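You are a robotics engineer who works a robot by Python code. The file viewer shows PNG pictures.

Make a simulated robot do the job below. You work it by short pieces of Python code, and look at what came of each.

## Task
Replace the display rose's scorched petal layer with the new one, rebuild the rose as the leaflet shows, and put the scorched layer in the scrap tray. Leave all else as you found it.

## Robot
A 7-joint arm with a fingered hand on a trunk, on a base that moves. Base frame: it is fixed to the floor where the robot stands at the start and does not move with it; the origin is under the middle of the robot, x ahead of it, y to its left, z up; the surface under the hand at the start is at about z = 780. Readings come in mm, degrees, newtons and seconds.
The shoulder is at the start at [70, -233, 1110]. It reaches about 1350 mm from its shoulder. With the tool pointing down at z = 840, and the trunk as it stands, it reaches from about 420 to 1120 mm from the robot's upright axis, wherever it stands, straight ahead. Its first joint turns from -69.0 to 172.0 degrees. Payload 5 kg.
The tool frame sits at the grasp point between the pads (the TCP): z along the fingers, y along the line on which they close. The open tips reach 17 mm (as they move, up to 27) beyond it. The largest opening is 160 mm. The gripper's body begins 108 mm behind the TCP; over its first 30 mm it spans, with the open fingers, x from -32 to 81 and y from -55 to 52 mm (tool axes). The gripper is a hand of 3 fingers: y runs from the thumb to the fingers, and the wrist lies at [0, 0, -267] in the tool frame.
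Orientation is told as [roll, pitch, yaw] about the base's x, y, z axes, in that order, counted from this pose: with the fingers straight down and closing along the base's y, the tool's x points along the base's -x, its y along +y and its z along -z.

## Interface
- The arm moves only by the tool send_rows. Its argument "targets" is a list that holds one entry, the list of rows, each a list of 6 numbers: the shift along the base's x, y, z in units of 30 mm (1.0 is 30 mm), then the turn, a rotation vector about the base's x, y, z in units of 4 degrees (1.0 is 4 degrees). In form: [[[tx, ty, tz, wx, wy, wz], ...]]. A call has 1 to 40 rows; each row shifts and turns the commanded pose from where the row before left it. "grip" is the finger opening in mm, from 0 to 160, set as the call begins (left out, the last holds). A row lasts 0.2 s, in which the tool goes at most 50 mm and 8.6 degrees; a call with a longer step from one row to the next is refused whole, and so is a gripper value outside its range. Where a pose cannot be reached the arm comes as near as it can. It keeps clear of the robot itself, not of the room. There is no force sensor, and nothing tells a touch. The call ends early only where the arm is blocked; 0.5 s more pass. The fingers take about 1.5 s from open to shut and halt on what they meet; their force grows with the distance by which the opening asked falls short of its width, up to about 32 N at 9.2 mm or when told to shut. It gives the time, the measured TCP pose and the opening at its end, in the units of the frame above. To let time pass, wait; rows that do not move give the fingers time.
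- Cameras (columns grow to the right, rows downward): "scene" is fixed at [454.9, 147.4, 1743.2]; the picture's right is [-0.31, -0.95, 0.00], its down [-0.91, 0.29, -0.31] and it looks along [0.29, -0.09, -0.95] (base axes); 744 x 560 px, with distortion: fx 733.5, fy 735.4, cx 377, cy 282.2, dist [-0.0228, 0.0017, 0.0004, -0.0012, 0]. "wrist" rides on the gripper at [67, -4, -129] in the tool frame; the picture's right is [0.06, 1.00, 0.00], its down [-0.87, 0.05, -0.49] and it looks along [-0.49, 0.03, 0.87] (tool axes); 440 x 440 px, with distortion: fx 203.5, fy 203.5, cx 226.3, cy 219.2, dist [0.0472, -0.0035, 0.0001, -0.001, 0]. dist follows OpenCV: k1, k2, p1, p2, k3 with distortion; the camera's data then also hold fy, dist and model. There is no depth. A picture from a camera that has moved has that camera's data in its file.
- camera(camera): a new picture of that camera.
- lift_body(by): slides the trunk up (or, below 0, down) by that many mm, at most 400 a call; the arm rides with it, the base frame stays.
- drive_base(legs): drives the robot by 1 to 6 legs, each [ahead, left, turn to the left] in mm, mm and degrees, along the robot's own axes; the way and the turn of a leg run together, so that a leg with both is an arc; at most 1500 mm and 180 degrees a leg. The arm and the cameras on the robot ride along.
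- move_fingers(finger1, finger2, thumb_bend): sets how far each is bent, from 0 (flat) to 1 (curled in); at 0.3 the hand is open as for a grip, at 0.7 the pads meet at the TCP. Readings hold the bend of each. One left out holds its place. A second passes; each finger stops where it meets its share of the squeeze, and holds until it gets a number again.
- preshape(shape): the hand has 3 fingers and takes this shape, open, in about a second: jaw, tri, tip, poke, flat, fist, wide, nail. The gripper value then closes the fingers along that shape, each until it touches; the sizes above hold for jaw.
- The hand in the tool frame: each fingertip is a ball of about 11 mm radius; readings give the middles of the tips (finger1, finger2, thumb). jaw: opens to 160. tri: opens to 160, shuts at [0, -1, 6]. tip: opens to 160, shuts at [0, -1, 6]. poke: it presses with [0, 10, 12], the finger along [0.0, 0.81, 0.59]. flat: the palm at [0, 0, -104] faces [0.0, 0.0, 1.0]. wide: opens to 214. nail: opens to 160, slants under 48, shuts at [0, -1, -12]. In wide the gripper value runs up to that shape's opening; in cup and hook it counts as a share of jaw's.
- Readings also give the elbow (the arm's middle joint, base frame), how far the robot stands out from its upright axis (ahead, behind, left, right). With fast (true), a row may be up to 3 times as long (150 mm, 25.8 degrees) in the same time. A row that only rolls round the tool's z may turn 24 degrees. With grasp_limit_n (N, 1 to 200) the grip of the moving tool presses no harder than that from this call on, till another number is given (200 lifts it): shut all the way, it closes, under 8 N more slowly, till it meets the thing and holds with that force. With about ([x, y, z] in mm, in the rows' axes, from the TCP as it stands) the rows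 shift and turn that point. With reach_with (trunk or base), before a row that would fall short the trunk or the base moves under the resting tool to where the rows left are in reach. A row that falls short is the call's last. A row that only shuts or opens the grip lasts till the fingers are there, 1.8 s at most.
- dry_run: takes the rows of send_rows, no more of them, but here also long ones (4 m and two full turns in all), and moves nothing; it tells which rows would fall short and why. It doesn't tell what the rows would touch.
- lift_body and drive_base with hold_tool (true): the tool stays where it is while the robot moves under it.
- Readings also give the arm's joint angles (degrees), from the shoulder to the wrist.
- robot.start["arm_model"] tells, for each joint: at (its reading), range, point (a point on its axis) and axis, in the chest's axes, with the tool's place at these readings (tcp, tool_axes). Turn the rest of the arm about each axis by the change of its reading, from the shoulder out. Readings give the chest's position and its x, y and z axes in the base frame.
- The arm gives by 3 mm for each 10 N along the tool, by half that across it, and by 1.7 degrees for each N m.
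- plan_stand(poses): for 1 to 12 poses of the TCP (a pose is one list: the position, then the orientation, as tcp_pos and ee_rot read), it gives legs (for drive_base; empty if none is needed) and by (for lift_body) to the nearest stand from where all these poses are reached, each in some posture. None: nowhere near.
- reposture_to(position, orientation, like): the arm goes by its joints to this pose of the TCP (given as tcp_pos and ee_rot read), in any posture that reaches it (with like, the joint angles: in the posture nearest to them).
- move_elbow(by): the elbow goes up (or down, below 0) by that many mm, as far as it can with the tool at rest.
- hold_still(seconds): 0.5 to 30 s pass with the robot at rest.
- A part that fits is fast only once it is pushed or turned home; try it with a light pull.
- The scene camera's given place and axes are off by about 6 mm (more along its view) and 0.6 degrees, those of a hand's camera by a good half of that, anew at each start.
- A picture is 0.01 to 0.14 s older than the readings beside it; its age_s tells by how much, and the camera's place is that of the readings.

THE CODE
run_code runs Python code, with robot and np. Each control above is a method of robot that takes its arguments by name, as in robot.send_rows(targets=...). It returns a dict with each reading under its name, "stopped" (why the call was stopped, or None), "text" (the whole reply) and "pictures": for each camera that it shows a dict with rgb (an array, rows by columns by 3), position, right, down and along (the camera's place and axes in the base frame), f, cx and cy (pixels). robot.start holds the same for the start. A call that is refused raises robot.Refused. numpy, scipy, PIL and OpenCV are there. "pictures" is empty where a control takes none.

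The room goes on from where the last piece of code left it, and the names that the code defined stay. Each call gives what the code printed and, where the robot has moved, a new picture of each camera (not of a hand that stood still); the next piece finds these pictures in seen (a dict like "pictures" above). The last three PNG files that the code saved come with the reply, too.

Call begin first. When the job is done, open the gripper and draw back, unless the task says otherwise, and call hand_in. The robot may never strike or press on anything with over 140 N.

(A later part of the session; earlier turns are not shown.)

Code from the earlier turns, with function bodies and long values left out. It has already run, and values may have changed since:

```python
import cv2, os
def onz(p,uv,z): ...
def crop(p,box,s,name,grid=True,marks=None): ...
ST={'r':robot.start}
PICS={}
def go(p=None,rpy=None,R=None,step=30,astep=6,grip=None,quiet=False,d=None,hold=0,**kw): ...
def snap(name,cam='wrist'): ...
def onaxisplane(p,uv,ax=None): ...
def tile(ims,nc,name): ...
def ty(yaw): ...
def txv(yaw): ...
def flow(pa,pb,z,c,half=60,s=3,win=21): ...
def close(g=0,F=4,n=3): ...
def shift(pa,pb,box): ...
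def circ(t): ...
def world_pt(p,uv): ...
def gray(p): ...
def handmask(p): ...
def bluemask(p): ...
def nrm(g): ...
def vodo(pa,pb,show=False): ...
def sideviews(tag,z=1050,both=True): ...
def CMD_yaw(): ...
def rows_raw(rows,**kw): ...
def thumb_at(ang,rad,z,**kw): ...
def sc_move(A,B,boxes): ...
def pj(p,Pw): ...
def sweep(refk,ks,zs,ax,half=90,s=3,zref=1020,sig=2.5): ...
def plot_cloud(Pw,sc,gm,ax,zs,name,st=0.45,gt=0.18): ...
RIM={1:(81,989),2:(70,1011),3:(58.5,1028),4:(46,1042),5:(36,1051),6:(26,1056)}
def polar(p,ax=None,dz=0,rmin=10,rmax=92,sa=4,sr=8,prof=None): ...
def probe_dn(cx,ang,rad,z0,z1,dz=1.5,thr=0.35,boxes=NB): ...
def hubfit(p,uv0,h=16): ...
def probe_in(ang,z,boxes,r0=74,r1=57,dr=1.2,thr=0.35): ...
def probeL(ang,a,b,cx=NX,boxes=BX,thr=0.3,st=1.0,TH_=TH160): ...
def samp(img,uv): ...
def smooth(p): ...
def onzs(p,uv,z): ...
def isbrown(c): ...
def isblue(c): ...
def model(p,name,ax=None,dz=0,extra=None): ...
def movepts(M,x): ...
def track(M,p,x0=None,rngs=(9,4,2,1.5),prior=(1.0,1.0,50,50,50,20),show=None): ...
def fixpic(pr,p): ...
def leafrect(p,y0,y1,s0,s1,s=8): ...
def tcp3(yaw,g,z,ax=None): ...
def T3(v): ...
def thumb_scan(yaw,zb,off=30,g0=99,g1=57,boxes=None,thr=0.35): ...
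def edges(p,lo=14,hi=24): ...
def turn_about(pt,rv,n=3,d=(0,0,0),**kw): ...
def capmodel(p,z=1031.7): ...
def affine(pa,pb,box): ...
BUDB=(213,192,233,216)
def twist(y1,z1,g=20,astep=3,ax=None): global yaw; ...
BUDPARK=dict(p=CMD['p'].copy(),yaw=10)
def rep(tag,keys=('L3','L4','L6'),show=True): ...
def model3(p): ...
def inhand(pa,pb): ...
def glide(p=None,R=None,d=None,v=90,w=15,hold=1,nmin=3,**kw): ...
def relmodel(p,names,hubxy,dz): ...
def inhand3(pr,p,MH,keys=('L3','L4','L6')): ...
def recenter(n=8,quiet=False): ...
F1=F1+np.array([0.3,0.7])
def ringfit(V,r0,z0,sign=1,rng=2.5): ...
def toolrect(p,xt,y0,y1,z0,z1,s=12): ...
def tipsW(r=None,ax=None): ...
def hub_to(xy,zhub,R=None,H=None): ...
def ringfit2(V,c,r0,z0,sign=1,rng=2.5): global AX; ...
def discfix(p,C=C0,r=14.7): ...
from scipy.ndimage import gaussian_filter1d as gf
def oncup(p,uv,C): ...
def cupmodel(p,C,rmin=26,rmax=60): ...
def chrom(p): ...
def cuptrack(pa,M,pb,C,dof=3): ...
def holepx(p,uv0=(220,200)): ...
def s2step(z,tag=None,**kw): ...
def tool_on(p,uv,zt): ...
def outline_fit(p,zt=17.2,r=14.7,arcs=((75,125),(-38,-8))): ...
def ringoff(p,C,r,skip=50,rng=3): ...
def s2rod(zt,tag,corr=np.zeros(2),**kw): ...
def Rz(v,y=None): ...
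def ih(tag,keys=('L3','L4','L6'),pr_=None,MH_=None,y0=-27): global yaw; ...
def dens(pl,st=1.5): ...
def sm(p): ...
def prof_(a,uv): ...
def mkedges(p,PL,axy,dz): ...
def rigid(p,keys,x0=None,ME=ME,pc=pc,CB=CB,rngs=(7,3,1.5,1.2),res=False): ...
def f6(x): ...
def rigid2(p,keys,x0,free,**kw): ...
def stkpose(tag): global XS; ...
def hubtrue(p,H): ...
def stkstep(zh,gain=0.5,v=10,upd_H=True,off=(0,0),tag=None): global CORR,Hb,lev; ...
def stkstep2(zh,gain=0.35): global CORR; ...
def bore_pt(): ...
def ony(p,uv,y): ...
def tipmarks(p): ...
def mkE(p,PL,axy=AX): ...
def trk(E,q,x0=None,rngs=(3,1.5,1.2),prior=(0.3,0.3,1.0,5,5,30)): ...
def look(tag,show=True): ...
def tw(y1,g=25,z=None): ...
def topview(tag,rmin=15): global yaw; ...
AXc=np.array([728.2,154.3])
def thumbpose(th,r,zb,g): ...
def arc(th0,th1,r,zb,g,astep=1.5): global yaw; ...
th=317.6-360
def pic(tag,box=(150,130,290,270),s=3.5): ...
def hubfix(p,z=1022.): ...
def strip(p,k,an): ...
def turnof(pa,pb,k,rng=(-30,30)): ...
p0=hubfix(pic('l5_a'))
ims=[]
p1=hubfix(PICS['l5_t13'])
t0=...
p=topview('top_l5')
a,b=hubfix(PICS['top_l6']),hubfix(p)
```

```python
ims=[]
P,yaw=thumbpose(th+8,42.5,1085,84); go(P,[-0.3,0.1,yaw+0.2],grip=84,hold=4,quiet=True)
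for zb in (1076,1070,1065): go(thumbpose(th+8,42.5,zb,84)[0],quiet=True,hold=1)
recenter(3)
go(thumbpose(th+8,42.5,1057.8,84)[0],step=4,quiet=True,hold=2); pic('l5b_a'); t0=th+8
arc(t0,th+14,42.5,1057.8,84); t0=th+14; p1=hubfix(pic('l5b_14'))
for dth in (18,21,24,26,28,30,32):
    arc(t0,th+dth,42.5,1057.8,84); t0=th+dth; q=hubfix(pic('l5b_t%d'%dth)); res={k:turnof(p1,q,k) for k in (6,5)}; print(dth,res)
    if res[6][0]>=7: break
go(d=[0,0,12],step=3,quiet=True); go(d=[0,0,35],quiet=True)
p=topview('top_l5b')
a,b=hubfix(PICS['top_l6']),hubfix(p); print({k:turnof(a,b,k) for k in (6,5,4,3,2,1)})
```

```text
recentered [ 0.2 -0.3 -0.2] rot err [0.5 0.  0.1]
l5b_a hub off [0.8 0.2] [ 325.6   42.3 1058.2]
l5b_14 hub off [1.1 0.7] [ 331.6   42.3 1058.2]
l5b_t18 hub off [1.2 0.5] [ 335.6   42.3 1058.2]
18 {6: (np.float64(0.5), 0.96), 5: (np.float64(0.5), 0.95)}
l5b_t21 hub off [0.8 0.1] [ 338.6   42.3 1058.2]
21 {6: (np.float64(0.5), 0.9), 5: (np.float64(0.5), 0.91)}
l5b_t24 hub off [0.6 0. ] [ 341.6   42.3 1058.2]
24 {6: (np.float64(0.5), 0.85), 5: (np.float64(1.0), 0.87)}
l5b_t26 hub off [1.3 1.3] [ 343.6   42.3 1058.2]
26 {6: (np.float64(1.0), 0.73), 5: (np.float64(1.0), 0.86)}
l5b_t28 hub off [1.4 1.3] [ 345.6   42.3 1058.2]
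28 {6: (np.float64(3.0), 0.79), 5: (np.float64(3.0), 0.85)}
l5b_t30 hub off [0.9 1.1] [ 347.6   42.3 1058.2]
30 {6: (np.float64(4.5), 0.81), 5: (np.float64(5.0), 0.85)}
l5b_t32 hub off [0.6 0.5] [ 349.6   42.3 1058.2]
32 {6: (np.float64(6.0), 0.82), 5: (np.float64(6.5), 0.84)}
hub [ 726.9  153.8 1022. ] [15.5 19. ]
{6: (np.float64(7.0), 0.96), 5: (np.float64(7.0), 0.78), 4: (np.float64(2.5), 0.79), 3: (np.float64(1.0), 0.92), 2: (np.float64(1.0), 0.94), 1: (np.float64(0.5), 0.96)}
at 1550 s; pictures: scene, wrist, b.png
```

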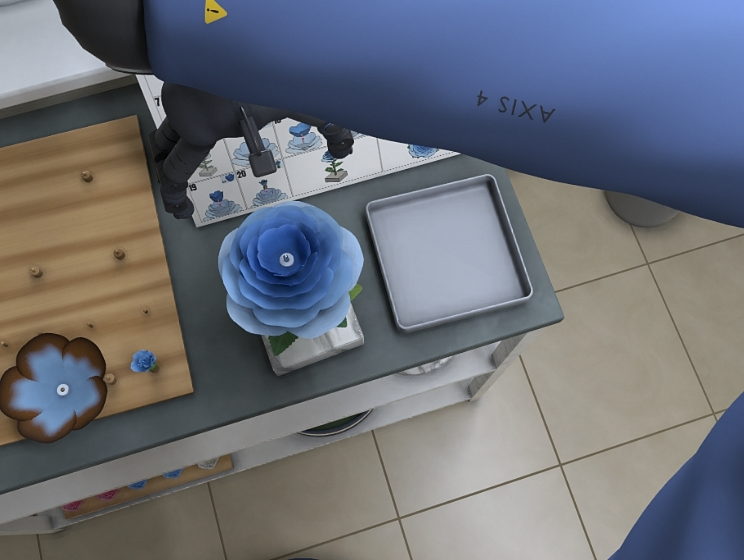

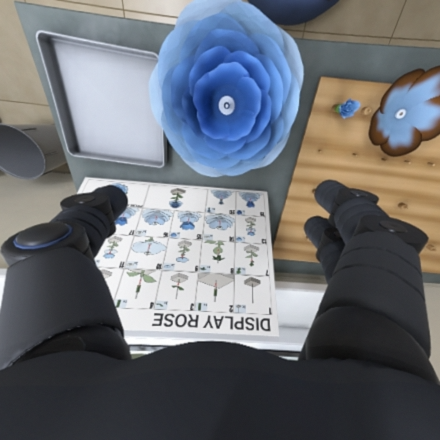

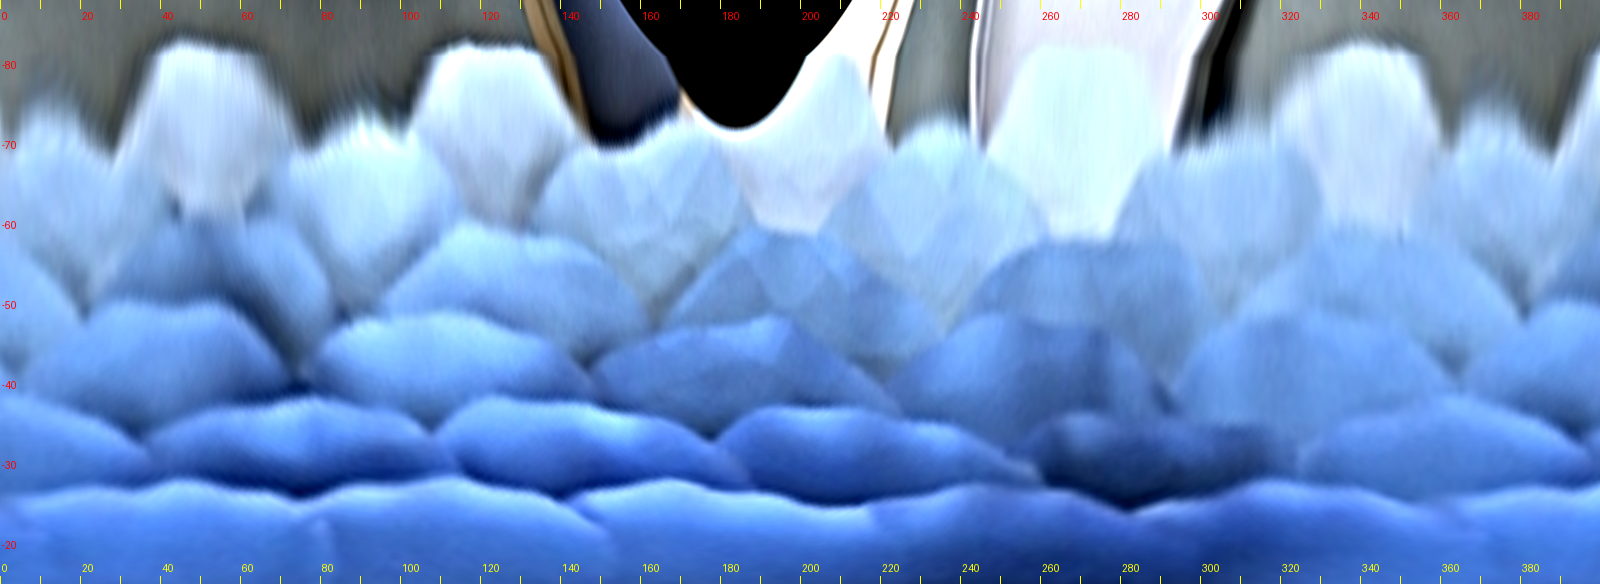

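```python
ims=[]; th=4.0; G4=110
P,yaw=thumbpose(th,53,1085,G4); go(P,[-0.3,0.1,yaw+0.1],grip=G4,hold=4,quiet=True,astep=8)
for zb in (1072,1064,1057): go(thumbpose(th,53,zb,G4)[0],quiet=True,hold=1)
recenter(3); print(ST['r']['ee_rot'])
box=(130,110,300,280)
ph=hubfix(pic('l4_h',box,2.8))
go(thumbpose(th,53,1045,G4)[0],step=3,quiet=True,hold=2); p1=hubfix(pic('l4_a',box,2.8)); t0=th
print({k:turnof(ph,p1,k) for k in (6,5,4,3)})
tot=0
for dth in (-6,-11,-16,-21):
    arc(t0,th+dth,53,1045,G4); t0=th+dth; q=hubfix(pic('l4_t%d'%dth,box,2.8)); res={k:turnof(p1,q,k) for k in (6,5,4,3,2)}; print(dth,res)
tile(ims,3,'/tmp/a.png')
```

```text
recentered [1.  0.2 0.3] rot err [ 0.5  0.2 -0.2]
[-0.1, -0.4, 93.9]
l4_h hub off [1.2 0.3] [   4.    53.8 1058.2]
l4_a hub off [1.2 0.4] [   3.9   52.8 1046. ]
{6: (np.float64(-0.5), 0.92), 5: (np.float64(-0.5), 0.92), 4: (np.float64(0.0), 0.8), 3: (np.float64(0.0), 0.61)}
l4_t-6 hub off [0.9 1. ] [ 357.9   52.8 1046. ]
-6 {6: (np.float64(-1.0), 0.91), 5: (np.float64(-1.0), 0.93), 4: (np.float64(-1.5), 0.85), 3: (np.float64(-1.5), 0.81), 2: (np.float64(-1.5), 0.87)}
l4_t-11 hub off [ 1.2 -0.1] [ 352.9   52.8 1046. ]
-11 {6: (np.float64(-1.0), 0.79), 5: (np.float64(-1.5), 0.89), 4: (np.float64(-3.0), 0.71), 3: (np.float64(-3.5), 0.63), 2: (np.float64(-4.0), 0.71)}
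l4_t-16 hub off [ 1.5 -0.4] [ 347.9   52.8 1046. ]
-16 {6: (np.float64(-5.5), 0.75), 5: (np.float64(-6.0), 0.84), 4: (np.float64(-7.0), 0.65), 3: (np.float64(-7.5), 0.54), 2: (np.float64(-8.5), 0.59)}
l4_t-21 hub off [1.2 0.2] [ 342.9   52.8 1046. ]
-21 {6: (np.float64(-8.0), 0.72), 5: (np.float64(-9.0), 0.84), 4: (np.float64(-10.5), 0.59), 3: (np.float64(-11.0), 0.41), 2: (np.float64(-12.0), 0.46)}
at 1562 s; pictures: scene, wrist, a.png
```

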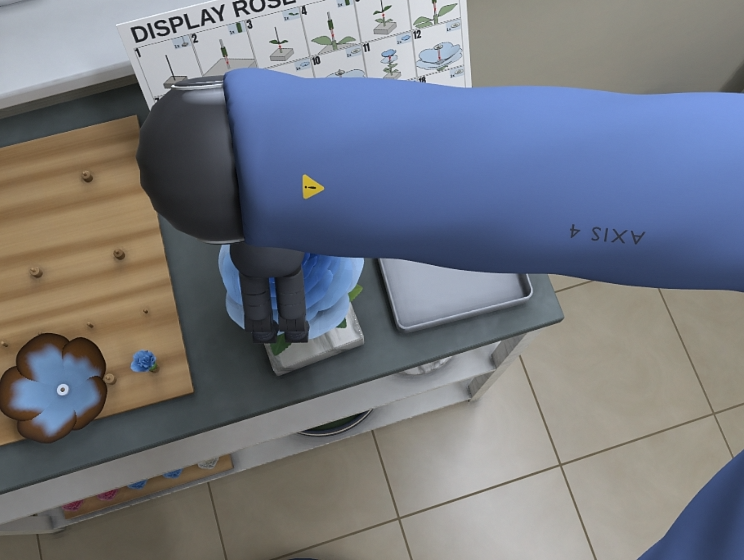

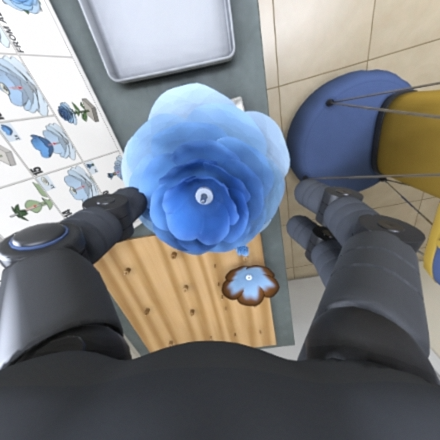

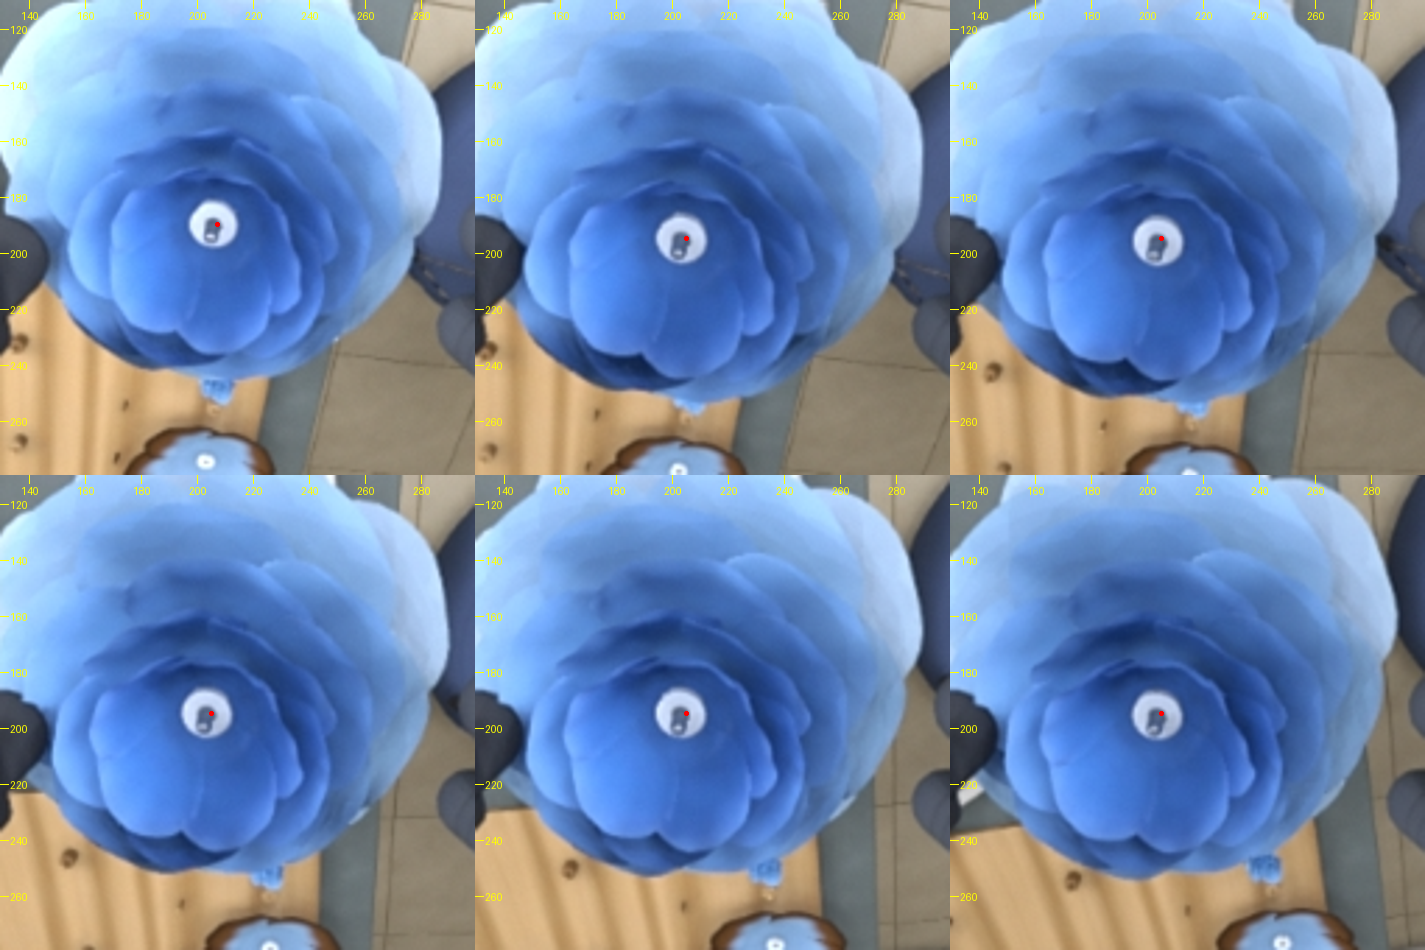

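```python
ims=[]; p2=hubfix(PICS['l4_t-21'])
for dth in (-26,-30,-33,-35,-37):
    arc(t0,th+dth,53,1045,G4); t0=th+dth; q=hubfix(pic('l4_t%d'%dth,box,2.8)); res={k:turnof(p2,q,k) for k in (6,5)}; print(dth,res)
    if res[6][0]<=-12.5: break
go(d=[0,0,14],step=3,quiet=True); go(d=[0,0,45],quiet=True)
p=topview('top_l4')
a,b=hubfix(PICS['top_l5b']),hubfix(p); print({k:turnof(a,b,k) for k in (6,5,4,3,2,1)})
a=hubfix(PICS['tc']) if False else PICS['tc']; print('vs original',{k:turnof(a,b,k) for k in (6,5,4,3,1)})
```

```text
l4_t-26 hub off [ 1.1 -0.1] [ 337.9   52.8 1046. ]
-26 {6: (np.float64(-4.5), 0.97), 5: (np.float64(-4.5), 0.97)}
l4_t-30 hub off [ 1.3 -0.3] [ 333.9   52.8 1046. ]
-30 {6: (np.float64(-8.0), 0.95), 5: (np.float64(-8.0), 0.94)}
l4_t-33 hub off [ 1.2 -0. ] [ 330.9   52.8 1046. ]
-33 {6: (np.float64(-11.0), 0.93), 5: (np.float64(-10.5), 0.89)}
l4_t-35 hub off [1.4 0.3] [ 328.9   52.8 1046. ]
-35 {6: (np.float64(-13.5), 0.91), 5: (np.float64(-13.5), 0.88)}
hub [ 727.1  154.1 1022. ] [15.6 19. ]
{6: (np.float64(-21.5), 0.91), 5: (np.float64(-21.0), 0.73), 4: (np.float64(-19.0), 0.58), 3: (np.float64(-6.0), 0.49), 2: (np.float64(-3.5), 0.91), 1: (np.float64(-2.5), 0.95)}
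vs original {6: (np.float64(-5.0), 0.45), 5: (np.float64(-5.5), 0.68), 4: (np.float64(-1.5), 0.69), 3: (np.float64(-5.0), 0.36), 1: (np.float64(23.5), 0.49)}
at 1572 s; pictures: scene, wrist, b.png
```

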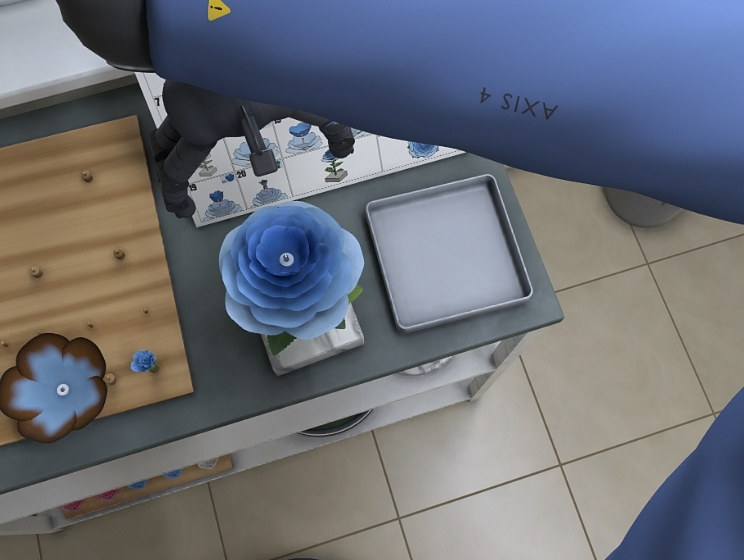

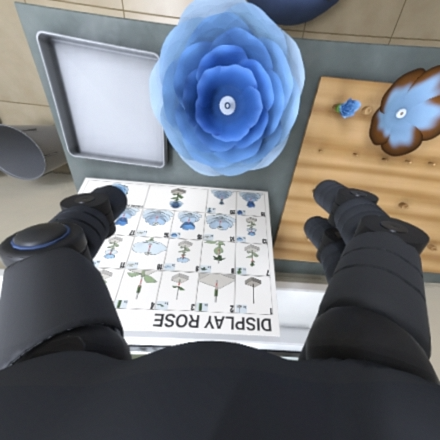

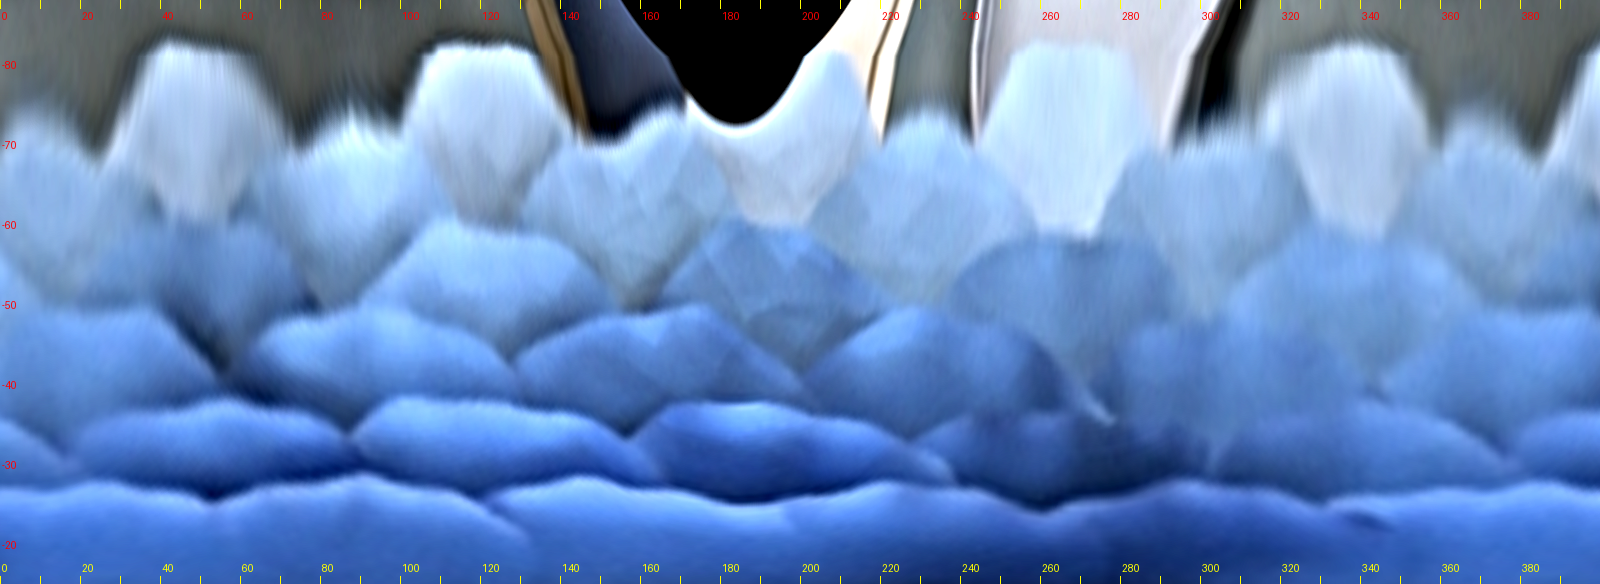

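```python
ims=[]; th=-17.0
P,yaw=thumbpose(th,53,1085,G4); go(P,[-0.3,0.1,yaw+0.1],grip=G4,hold=4,quiet=True,astep=8)
for zb in (1072,1064,1057): go(thumbpose(th,53,zb,G4)[0],quiet=True,hold=1)
recenter(3)
go(thumbpose(th,54,1046,G4)[0],step=3,quiet=True,hold=2); pic('l4b_a',box,2.8); t0=th
arc(t0,th-7,54,1046,G4); t0=th-7; p1=hubfix(pic('l4b_7',box,2.8))
for dth in (-11,-14,-16.5,-19,-21,-23,-25,-27):
    arc(t0,th+dth,54,1046,G4); t0=th+dth; q=hubfix(pic('l4b_t%d'%dth,box,2.8)); res={k:turnof(p1,q,k) for k in (6,5)}; print(dth,res)
    if res[6][0]<=-6.5: break
go(d=[0,0,14],step=3,quiet=True); go(d=[0,0,45],quiet=True)
p=topview('top_l4b')
a,b=hubfix(PICS['top_l4']),hubfix(p); print({k:turnof(a,b,k) for k in (6,5,4,3,2,1)})
```

```text
recentered [0.1 1.8 0. ] rot err [0.4 0.  0. ]
l4b_a hub off [1.4 1. ] [ 344.3   53.9 1046.4]
l4b_7 hub off [1.3 1.3] [ 337.3   53.9 1046.4]
l4b_t-11 hub off [1.3 1.3] [ 333.3   53.9 1046.4]
-11 {6: (np.float64(-1.0), 0.94), 5: (np.float64(-0.5), 0.95)}
l4b_t-14 hub off [1.7 1. ] [ 330.3   53.9 1046.4]
-14 {6: (np.float64(-1.0), 0.84), 5: (np.float64(-0.5), 0.92)}
l4b_t-16 hub off [1.1 1. ] [ 327.8   53.9 1046.4]
-16.5 {6: (np.float64(-1.5), 0.75), 5: (np.float64(-1.0), 0.85)}
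l4b_t-19 hub off [1.3 0.7] [ 325.3   53.9 1046.4]
-19 {6: (np.float64(-2.0), 0.65), 5: (np.float64(-2.0), 0.78)}
l4b_t-21 hub off [1.1 0.9] [ 323.3   53.9 1046.4]
-21 {6: (np.float64(-3.5), 0.67), 5: (np.float64(-3.5), 0.79)}
l4b_t-23 hub off [1.2 0.6] [ 321.3   53.9 1046.4]
-23 {6: (np.float64(-4.5), 0.7), 5: (np.float64(-5.0), 0.79)}
l4b_t-25 hub off [ 0.7 -0. ] [ 319.3   53.9 1046.4]
-25 {6: (np.float64(-6.0), 0.67), 5: (np.float64(-6.0), 0.77)}
l4b_t-27 hub off [1.4 0.2] [ 317.3   53.9 1046.4]
-27 {6: (np.float64(-8.5), 0.66), 5: (np.float64(-9.0), 0.76)}
hub [ 727.2  154.7 1022. ] [15.7 18.9]
{6: (np.float64(-8.0), 0.96), 5: (np.float64(-8.0), 0.92), 4: (np.float64(-7.5), 0.91), 3: (np.float64(-3.0), 0.77), 2: (np.float64(-1.0), 0.96), 1: (np.float64(-1.0), 0.98)}
at 1593 s; pictures: scene, wrist, b.png
```

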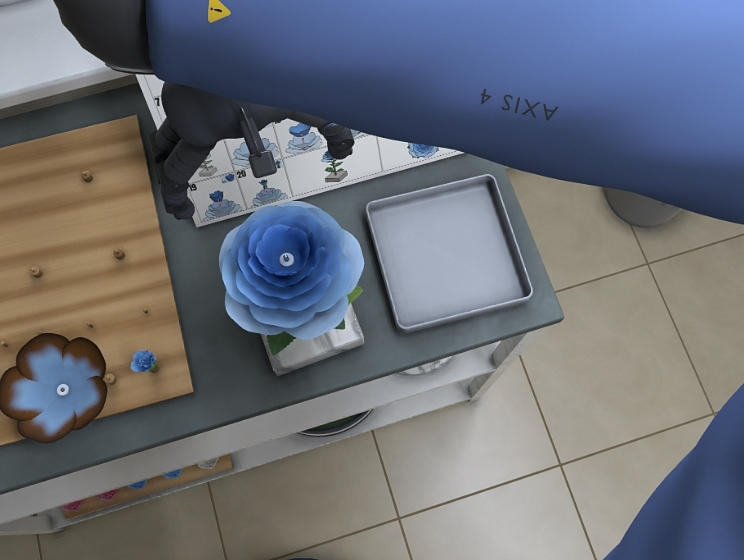

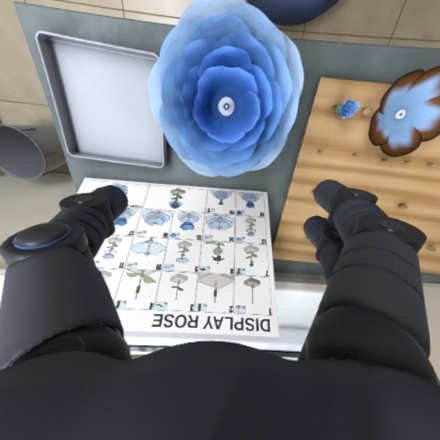

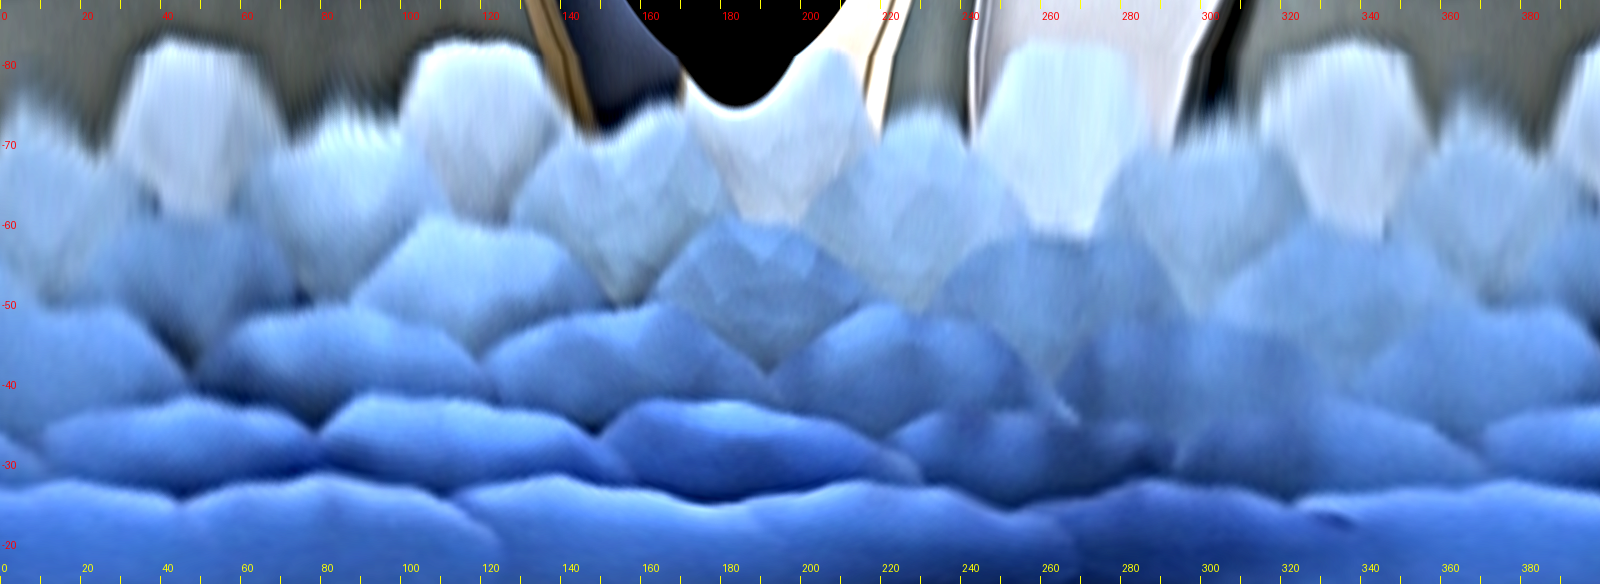

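```python
ims=[]; th=7.0; rr,zb5=42.3,1057.2
P,yaw=thumbpose(th+6,rr,1085,84); go(P,[-0.3,0.1,yaw+0.1],grip=84,hold=4,quiet=True,astep=8)
for zb in (1076,1070,1065): go(thumbpose(th+6,rr,zb,84)[0],quiet=True,hold=1)
recenter(3); pic('l5c_h')
go(thumbpose(th+6,rr,zb5,84)[0],step=4,quiet=True,hold=2); pic('l5c_a'); t0=th+6
arc(t0,th+11,rr,zb5,84); t0=th+11; p1=hubfix(pic('l5c_11'))
for dth in (14,16,18,20,22,24,26,28,30,32):
    arc(t0,th+dth,rr,zb5,84); t0=th+dth; q=hubfix(pic('l5c_t%d'%dth)); res={k:turnof(p1,q,k) for k in (6,5)}; print(dth,res)
    if res[6][0]>=5.5: break
go(d=[0,0,12],step=3,quiet=True); go(d=[0,0,35],quiet=True)
p=topview('top_l5c')
a,b=hubfix(PICS['top_l4b']),hubfix(p); print({k:turnof(a,b,k) for k in (6,5,4,3,2,1)})
```

```text
recentered [ 1.2 -0.7 -1.5] rot err [0.2 0.2 0. ]
l5c_h hub off [ 0.8 -0.4] [  11.9   43.4 1063.3]
l5c_a hub off [ 1.4 -0.2] [  13.2   42.3 1057. ]
l5c_11 hub off [ 1.2 -0.3] [  18.2   42.3 1057. ]
l5c_t14 hub off [0.8 0.4] [  21.2   42.3 1057. ]
14 {6: (np.float64(0.5), 0.95), 5: (np.float64(0.5), 0.95)}
l5c_t16 hub off [ 1.2 -0.1] [  23.2   42.3 1057. ]
16 {6: (np.float64(0.5), 0.94), 5: (np.float64(0.5), 0.91)}
l5c_t18 hub off [1.5 0.4] [  25.2   42.3 1057. ]
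18 {6: (np.float64(0.5), 0.91), 5: (np.float64(0.5), 0.9)}
l5c_t20 hub off [ 1.6 -0.1] [  27.2   42.3 1057. ]
20 {6: (np.float64(0.5), 0.88), 5: (np.float64(0.5), 0.88)}
l5c_t22 hub off [1.3 0.1] [  29.2   42.3 1057. ]
22 {6: (np.float64(2.5), 0.87), 5: (np.float64(2.5), 0.88)}
l5c_t24 hub off [1.3 0.2] [  30.6   42.6 1058.9]
24 {6: (np.float64(5.0), 0.9), 5: (np.float64(5.0), 0.87)}
l5c_t26 hub off [ 1.4 -0.4] [  32.6   42.6 1058.9]
26 {6: (np.float64(5.5), 0.87), 5: (np.float64(5.5), 0.83)}
hub [ 727.7  153.8 1022. ] [15.6 18.9]
{6: (np.float64(5.0), 0.97), 5: (np.float64(4.5), 0.94), 4: (np.float64(2.5), 0.94), 3: (np.float64(1.5), 0.95), 2: (np.float64(1.0), 0.98), 1: (np.float64(0.5), 0.99)}
at 1614 s; pictures: scene, wrist, b.png
```

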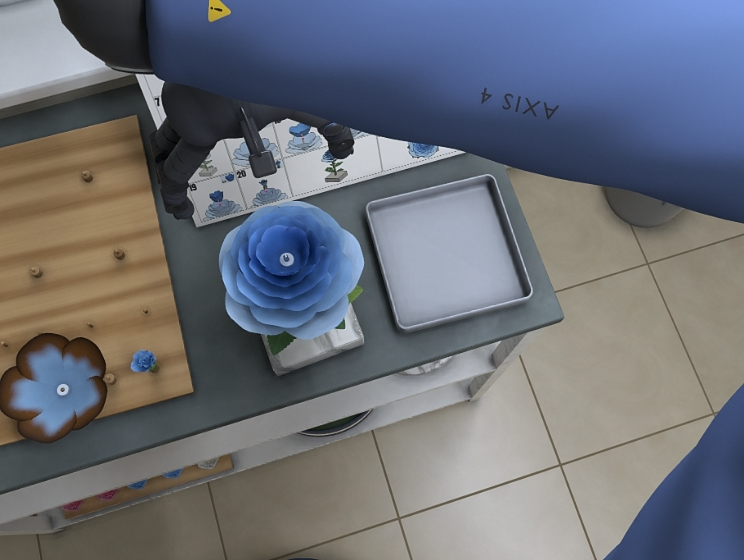

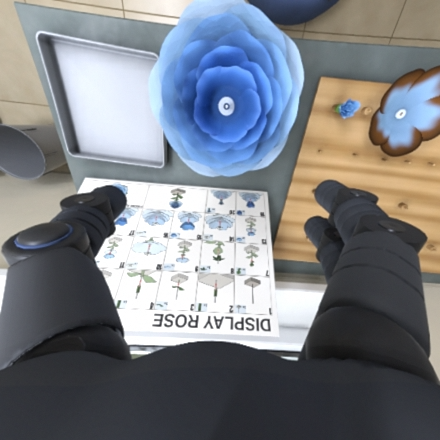

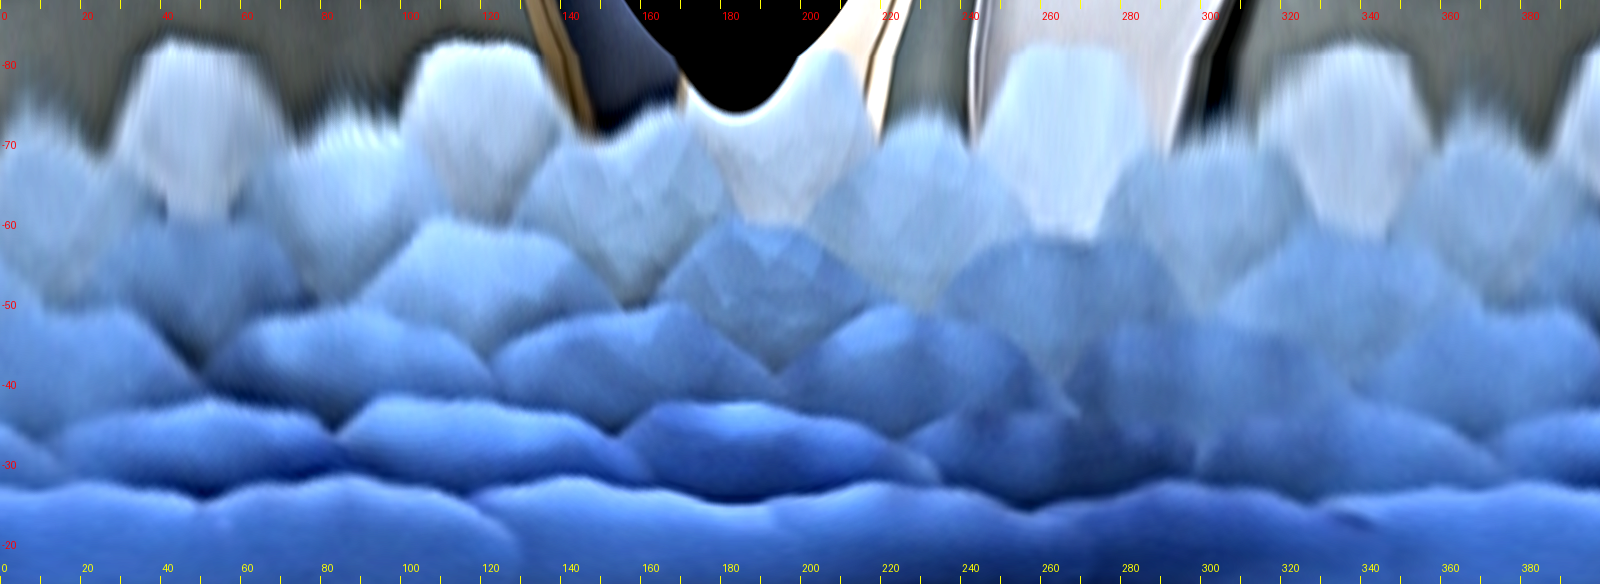

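View /workdir/runs/start0/s20.png

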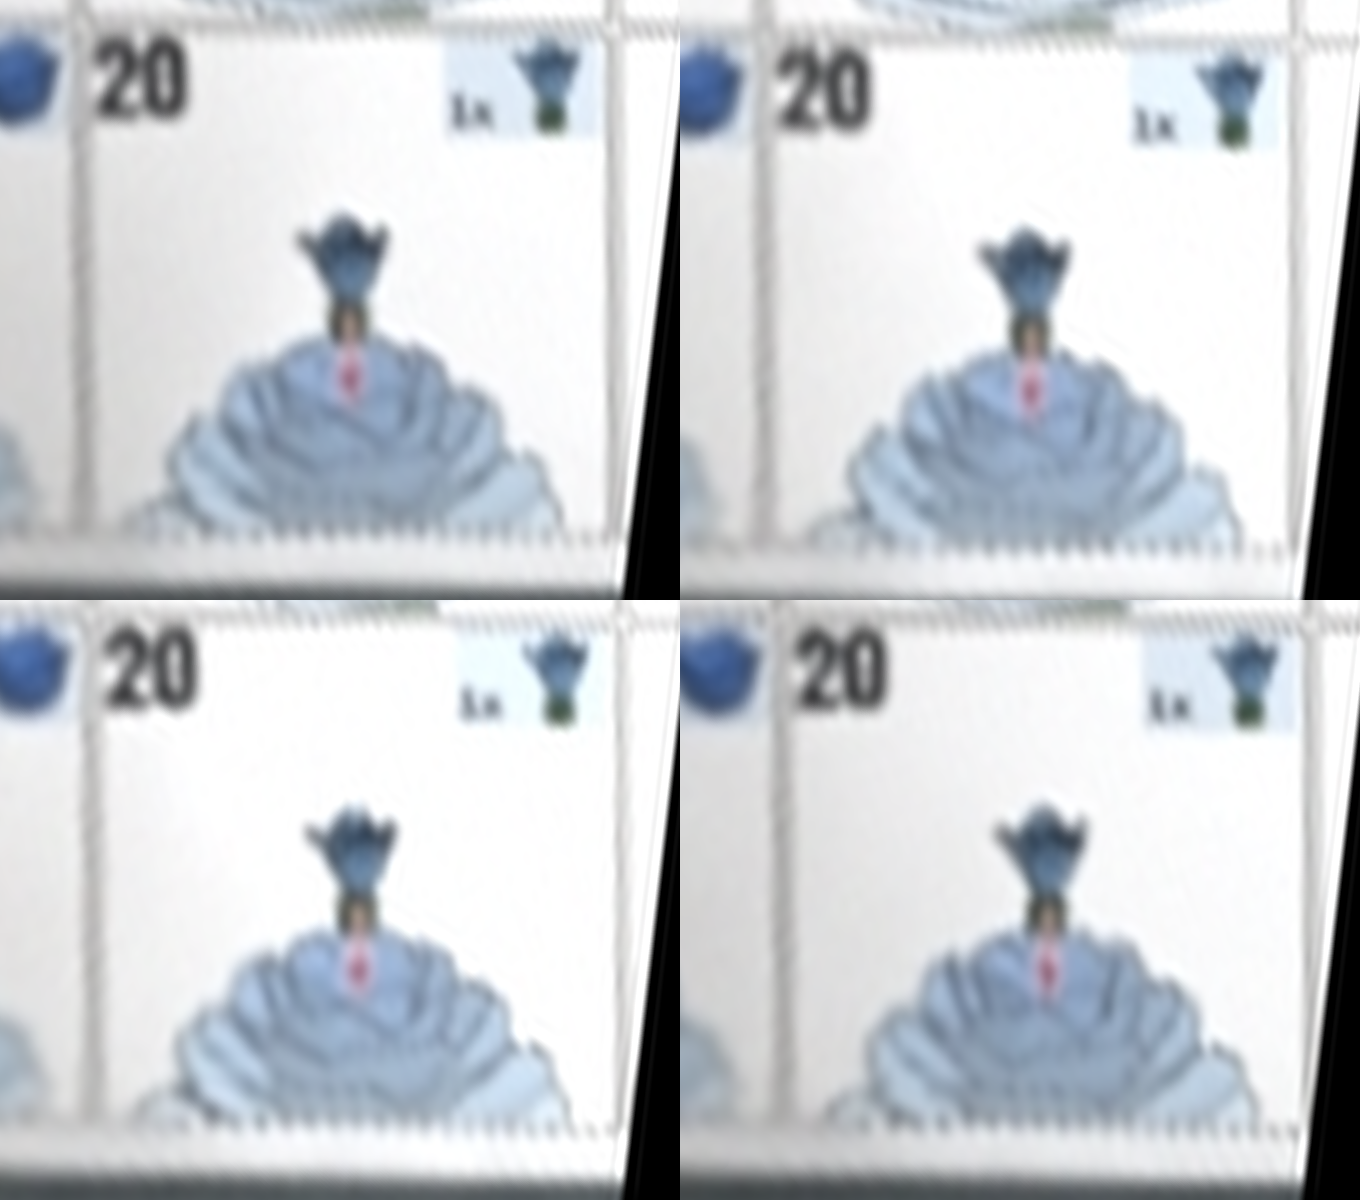

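```python
ks=list(PICS.keys()); i0=ks.index('bud_d1076'); i1=ks.index('bud_parked_o')
for k in ks[i0:i1+3]:
    p=PICS[k]
    if p['cam']=='wrist': print(k,p['cp'].round(1),p['rot'],p['tips'][:,1])
print(BUDPARK if not isinstance(BUDPARK,dict) else {k:(v if not isinstance(v,dict) else '..') for k,v in BUDPARK.items()},BUDB,F1)
```

```text
0.  -6.3] [ 77.6  77.3 -79.1]
q118 [ 727.9  156.7 1030.5] [-0.3  0.  -6.3] [ 70.4  69.8 -71. ]
q112 [ 727.9  156.7 1030.5] [-0.3  0.  -6.3] [ 66.6  67.6 -67.8]
q108 [ 727.9  156.7 1030.5] [-0.3  0.  -6.3] [ 64.4  64.9 -66.5]
q104 [ 727.9  156.7 1030.5] [-0.3  0.  -6.3] [ 62.3  62.5 -63.1]
q100 [ 727.9  156.7 1030.5] [-0.3  0.  -6.3] [ 58.1  60.4 -61.5]
q96 [ 727.9  156.7 1030.5] [-0.2 -0.1 -6.3] [ 58.1  59.6 -60.6]
h0 [ 727.9  156.7 1030.5] [-0.3  0.  -6.3] [ 54.3  53.3 -56.2]
h1 [ 727.9  156.7 1032.5] [-0.3  0.  -6.3] [ 54.2  54.2 -56.9]
h2 [ 727.9  156.7 1034.5] [-0.3  0.  -6.3] [ 54.2  54.2 -56.9]
h3 [ 727.9  156.7 1036.5] [-0.3  0.  -6.3] [ 54.2  54.2 -56.9]
tc_i [ 790.  155. 1110.] [-0.3  0.1 -0.1] [ 90.   89.6 -91.8]
k_a [ 730.2  159.  1030. ] [ -0.4   0.2 -29.9] [ 79.9  79.4 -81.7]
k_b [ 730.2  159.  1009. ] [ -0.2   0.1 -29.7] [ 79.9  79.4 -81.7]
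k_c [ 729.2  157.3 1008. ] [ -0.2   0.1 -29.7] [ 76.1  76.  -77.7]
k126 [ 729.2  157.3 1008. ] [ -0.2   0.1 -29.7] [ 73.9  74.  -75.4]
k122 [ 729.2  157.3 1008. ] [ -0.2   0.1 -29.7] [ 70.8  72.7 -72.5]
k_ref [ 729.2  157.3 1006. ] [ -0.2   0.1 -29.7] [ 70.8  70.5 -72.5]
m3 [ 729.2  157.3 1006. ] [ -0.2   0.1 -29.7] [ 68.8  69.2 -70.2]
m5 [ 729.2  157.3 1006. ] [ -0.2   0.1 -29.7] [ 68.8  69.5 -70.2]
ml0 [ 729.2  157.3 1007.5] [ -0.2   0.1 -29.7] [ 70.2  69.9 -70.2]
ml1 [ 729.2  157.3 1009. ] [ -0.2   0.1 -29.7] [ 64.7  66.3 -67.5]
ml2 [ 729.2  157.3 1010.5] [ -0.2   0.1 -29.7] [ 66.9  67.6 -69.5]
n_dn [ 729.2  157.3 1006. ] [ -0.2   0.1 -29.7] [ 66.9  67.6 -69.3]
n_o1 [ 729.2  157.3 1006. ] [ -0.2   0.1 -29.7] [ 70.6  70.8 -73.1]
n_o2 [ 729.2  157.3 1006. ] [ -0.2   0.1 -29.7] [ 76.8  77.1 -78.5]
t_a [ 728.1  153.5 1074. ] [ -0.3   0.2 -23.8] [ 27.2  27.1 -29.1]
t_1070 [ 728.1  153.5 1070. ] [ -0.2   0.2 -23.8] [ 27.2  27.1 -29.1]
t_1068 [ 728.1  153.5 1068. ] [ -0.2   0.2 -23.8] [ 27.2  27.1 -29.1]
t_1066.5 [ 728.1  153.5 1066.5] [ -0.2   0.2 -23.8] [ 27.2  26.3 -29.1]
t_b [ 728.1  153.5 1065. ] [ -0.2   0.2 -23.8] [ 27.2  26.3 -28.3]
t_y-12 [ 728.4  153.5 1065. ] [ -0.3  -0.1 -12. ] [ 27.5  26.3 -29.3]
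t_y0 [ 728.6  153.4 1065. ] [-0.4 -0.1 -0.1] [ 27.1  26.3 -28.4]
t_y13 [ 728.9  153.5 1065. ] [-0.1  0.1 12.8] [ 28.   26.7 -28.4]
b_ref [ 729.2  152.3 1067.5] [-0.1  0.1 12.8] [ 28.   26.7 -28.4]
bF4 [ 729.2  152.3 1067.5] [-0.1  0.1 12.8] [ 23.4  21.6 -22.5]
bF10 [ 729.2  152.3 1067.5] [ 0.   0.1 12.8] [ 23.4  21.6 -22.5]
bF20 [ 729.2  152.3 1067.5] [-0.1  0.1 12.8] [ 23.4  21.6 -21.4]
bl0 [ 729.2  152.3 1069. ] [ 0.1  0.  13. ] [ 18.   17.6 -12.4]
bl1 [ 729.2  152.3 1070.5] [ 0.1  0.1 13. ] [ 18.   17.6 -12.4]
bl2 [ 729.2  152.3 1072. ] [ 0.1  0.1 13. ] [ 18.   17.6 -12.4]
bl3 [ 729.2  152.3 1073.5] [ 0.  0. 13.] [ 17.   17.6 -14.5]
bl4 [ 729.2  152.3 1075. ] [ 0.   0.1 13. ] [ 17.3  17.5 -13.2]
b_rel [ 729.2  152.3 1072. ] [ 0.   0.1 13. ] [ 32.9  33.4 -33.6]
tsA [ 721.9  183.9 1069. ] [ 0.   0.1 13. ] [ 60.1  60.  -62.3]
tsB [ 721.9  183.9 1069. ] [ 0.   0.1 13. ] [ 59.4  59.3 -59.6]
tsC [ 721.9  183.9 1069. ] [ 0.   0.1 13. ] [ 59.4  59.3 -61.1]
tc_j [ 790.  155. 1110.] [-0.4  0.   0.1] [ 79.3  80.  -82. ]
c_ref [ 726.2  156.4 1008. ] [-0.2 -0.3 54.8] [ 76.7  75.8 -78.1]
c124 [ 726.2  156.4 1008. ] [-0.2 -0.3 54.8] [ 72.2  71.4 -73.9]
c_dn [ 726.2  156.4 1004.5] [-0.2 -0.3 54.8] [ 73.6  71.4 -73.7]
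c116 [ 726.2  156.4 1004.5] [-0.2 -0.3 54.8] [ 70.1  69.3 -70.6]
c108 [ 726.2  156.4 1004.5] [-0.2 -0.3 54.8] [ 68.   68.8 -70.6]
c_lev [ 725.6  153.8 1005.5] [ 2.1 -6.2 54.7] [ 65.2  66.9 -66.1]
c_10 [ 725.6  153.8 1005.5] [ 2.2 -6.2 54.8] [ 65.2  68.3 -67.1]
cl0 [ 725.6  153.8 1007. ] [ 2.3 -6.2 54.8] [ 65.2  68.3 -67.1]
cl1 [ 725.6  153.8 1008.5] [ 2.  -6.3 54.8] [ 67.1  68.3 -67.1]
c_22 [ 725.6  153.8 1008.5] [ 2.  -6.4 54.8] [ 63.5  68.3 -68.8]
cm0 [ 725.6  153.8 1010. ] [ 2.  -6.4 54.8] [ 60.8  68.3 -66.3]
cm1 [ 725.6  153.8 1011.5] [ 2.  -6.4 54.8] [ 61.3  69.  -66.3]
cm2 [ 725.6  153.8 1013. ] [ 2.4 -6.5 54.7] [ 64.8  60.6 -64.1]
cr0 [ 725.6  153.8 1010. ] [ 2.3 -6.3 54.7] [ 65.4  59.6 -65.9]
cr1 [ 725.6  153.8 1010. ] [ 2.2 -6.2 54.8] [ 67.9  66.9 -69.9]
cr2 [ 725.6  153.8 1010. ] [ 2.2 -6.2 54.8] [ 72.6  72.3 -73.1]
cr3 [ 725.6  153.8 1010. ] [ 2.  -6.2 54.9] [ 76.1  77.3 -79. ]
cr4 [ 725.4  157.  1010. ] [-0.6 -0.2 54.9] [ 76.1  77.3 -79. ]
sv1080 [ 731.   10. 1080.] [ -0.5 -58.   90.1] [ 89.7  90.9 -92.3]
sv930 [731.  20. 930.] [ -0.3 -58.1  90. ] [ 89.7  90.9 -92.3]
d_ref [ 729.   152.8 1071.5] [-0.4 -0.1 10. ] [ 30.7  31.6 -33. ]
dF27 [ 729.   152.8 1071.5] [-0.3 -0.2  9.9] [ 25.1  25.  -24.9]
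dF22 [ 729.   152.8 1071.5] [-0.3 -0.2  9.9] [ 21.2  22.3 -21.9]
dF17 [ 729.   152.8 1071.5] [-0.3 -0.2  9.9] [ 21.1  20.8 -21.2]
dF13 [ 729.   152.8 1071.5] [-0.4 -0.1 10. ] [ 20.3  20.8 -20.3]
e_g [ 729.   152.8 1071.5] [-0.4 -0.2  9.9] [ 20.3  20.9 -20.6]
e_0 [ 729.   152.8 1072.7] [-0.4 -0.1  9.9] [ 20.3  20.9 -20.6]
e_20 [ 729.3  152.9 1072.7] [ 0.  -0.2 19.7] [ 20.3  20.9 -20.6]
e_35 [ 729.7  153.1 1072.7] [ 0.  -0.1 34.6] [ 20.3  20.9 -20.6]
e_55 [ 730.2  153.6 1073.2] [-0.3 -0.2 54.8] [ 19.1  20.9 -19.6]
e_75 [ 730.5  154.2 1073.7] [-0.2 -0.2 75.1] [ 19.1  20.9 -19.6]
e_95 [ 730.5  154.9 1074.2] [-0.2 -0.4 94.7] [ 19.1  20.9 -19.6]
e_115 [ 730.4  155.5 1074.7] [  0.   -0.3 115.1] [ 19.1  20.9 -19.6]
e_135 [ 730.   156.  1075.2] [ -0.3  -0.2 135.3] [ 19.1  20.9 -19.6]
f_0 [ 730.   156.  1076.4] [ -0.5  -0.2 135.3] [ 19.1  20.9 -19.6]
f_1 [ 730.   156.  1077.6] [ -0.5  -0.2 135.3] [ 19.1  20.9 -19.6]
f_2 [ 730.   156.  1078.8] [ -0.5  -0.2 135.3] [ 19.1  20.9 -19.6]
g_0 [ 730.   156.  1080.3] [ -0.5  -0.2 135.3] [ 19.1  20.9 -19.6]
g_1 [ 730.   156.  1081.8] [ -0.5  -0.2 135.3] [ 19.1  20.9 -19.6]
g_2 [ 730.   156.  1083.3] [ -0.4  -0.2 135.3] [ 19.1  20.9 -19.6]
g_3 [ 730.   156.  1084.8] [ -0.4  -0.2 135.1] [ 19.1  20.9 -19.6]
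g_4 [ 730.   156.  1086.3] [ -0.4  -0.3 135.1] [ 19.1  20.9 -19.6]
g_5 [ 730.   156.  1087.8] [ -0.4  -0.2 135.1] [ 19.1  20.9 -19.6]
g_6 [ 730.   156.  1089.3] [ -0.4  -0.2 135.1] [ 19.1  20.9 -19.6]
g_7 [ 730.   156.  1090.8] [ -0.3  -0.2 135.2] [ 19.1  20.9 -19.6]
rt135 [ 730.  156. 1112.] [ -0.4  -0.2 135.3] [ 19.1  20.9 -19.6]
rt200 [ 728.   156.5 1112. ] [  -0.1    0.  -160.1] [ 19.1  20.9 -19.6]
rt60 [ 730.3  153.8 1112. ] [-0.2 -0.2 59.9] [ 20.7  20.9 -19.6]
rt-10 [ 728.3  152.8 1112. ] [-0.3 -0.1 -9.9] [ 18.9  20.9 -19.6]
rt-75 [ 726.8  154.2 1112. ] [ -0.4   0.  -74.8] [ 18.9  20.9 -19.6]
f1_10 [722.1 363.9 885. ] [-0.3  0.1 10. ] [ 18.9  20.9 -19.6]
f1_100_1 [723.7 366.1 885. ] [ -0.4  -0.3 100.2] [ 18.9  20.9 -19.6]
f1_190_2 [721.5 367.7 885. ] [  -0.6   -0.2 -169.9] [ 18.9  20.9 -19.6]
f1_100_3 [723.7 366.1 885. ] [ -0.2  -0.3 100.1] [ 18.9  20.9 -19.6]
f1_10_4 [722.1 363.9 885. ] [ 0.   0.1 10. ] [ 18.9  20.9 -19.6]
f1_-70_5 [720.  365.2 885. ] [ -0.2  -0.1 -69.7] [ 18.9  20.9 -19.6]
f1_10_6 [722.1 363.9 885. ] [-0.1  0.1  9.8] [ 18.9  20.9 -19.6]
f1_ref [722.7 362.4 860. ] [-0.1  0.1  9.8] [ 18.9  20.9 -19.6]
f1_856 [722.7 362.4 856. ] [-0.1  0.1  9.8] [ 18.9  20.9 -19.6]
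f1_853 [722.7 362.4 853. ] [-0.1  0.1  9.8] [ 18.9  20.9 -19.6]
f1_851 [722.7 362.4 851. ] [-0.2  0.1  9.8] [ 18.9  20.9 -19.6]
f1_849 [722.7 362.4 849. ] [-0.1  0.1  9.8] [ 19.7  20.9 -19.6]
f1_847.5 [722.7 362.4 847.5] [-0.1  0.1  9.8] [ 19.7  20.9 -19.6]
f1_846 [722.7 362.4 846. ] [-0.1  0.1  9.8] [ 19.7  20.9 -19.6]
f1_845 [722.7 362.4 845. ] [-0.1  0.1  9.8] [ 19.7  20.9 -19.6]
f1_844 [722.7 362.4 844. ] [-0.1  0.1  9.8] [ 19.7  20.9 -19.6]
f1_843 [722.7 362.4 843. ] [-0.1  0.1  9.8] [ 19.7  20.9 -19.6]
f1_842 [722.7 362.4 842. ] [-0.1  0.1  9.8] [ 19.7  20.9 -19.6]
f1_841 [722.7 362.4 841. ] [-0.1  0.1  9.8] [ 19.7  20.9 -19.6]
bud_parked_g [722.7 362.4 842.4] [-0.1  0.1  9.8] [ 19.7  20.9 -19.6]
bud_parked_o [722.7 362.4 842.4] [-0.1  0.1  9.8] [ 31.8  32.1 -34. ]
tc_k [ 790.  155. 1110.] [-0.4 -0.1  0.3] [ 79.9  80.3 -82. ]
s_ref [ 727.4  152.9 1034. ] [ -0.3   0.  -27. ] [ 70.3  70.1 -70.6]
{'p': array([723. , 363.1, 845.1]), 'yaw': 10} (213, 192, 233, 216) [722.7 365. ]
at 1614 s; pictures: none, as the robot has not moved
```

```python
yaw=10
go([760,280,1130],[-0.3,0.1,10.1],grip=70,quiet=True)
go(tcp3(10,20,960,F1),quiet=True)
for z in (900,892,885,880): go(tcp3(10,20,z,F1),quiet=True,hold=1)
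recenter(4); print(ST['r']['ee_rot'])
go(tcp3(10,20,862,F1),step=6,hold=2); snap('bp_862')
go(tcp3(10,20,845.1,F1),step=4,hold=2); snap('bp_845')
go(grip=44,hold=4); snap('bp_845b')
tile([crop(PICS[k],(182,160,262,240),5,None) for k in ('d_ref','e_g','e_135','g_7','f1_ref','bud_parked_g','bud_parked_o','bp_845b')],4,'/tmp/a.png')
```

```text
recentered [-0.4  0.1 -0. ] rot err [ 0.2 -0.2 -0.2]
[-0.1, -0.1, 9.9]
t 1622.4 cmd [723.  363.1 862. ] rot [-0.1, -0.1, 9.9] open 69.6 err [ 0.6 -1.   0.5] [ 0.2 -0.2 -0.2]
t 1623.9 cmd [723.  363.1 845.1] rot [-0.1, -0.1, 9.9] open 69.6 err [-1.5 -0.4  0.3] [ 0.2 -0.2 -0.2]
t 1625.5 cmd [723.  363.1 845.1] rot [-0.1, -0.1, 9.9] open 44.2 err [-1.4 -0.4  0.3] [ 0.2 -0.2 -0.2]
at 1626 s; pictures: scene, wrist, a.png
```

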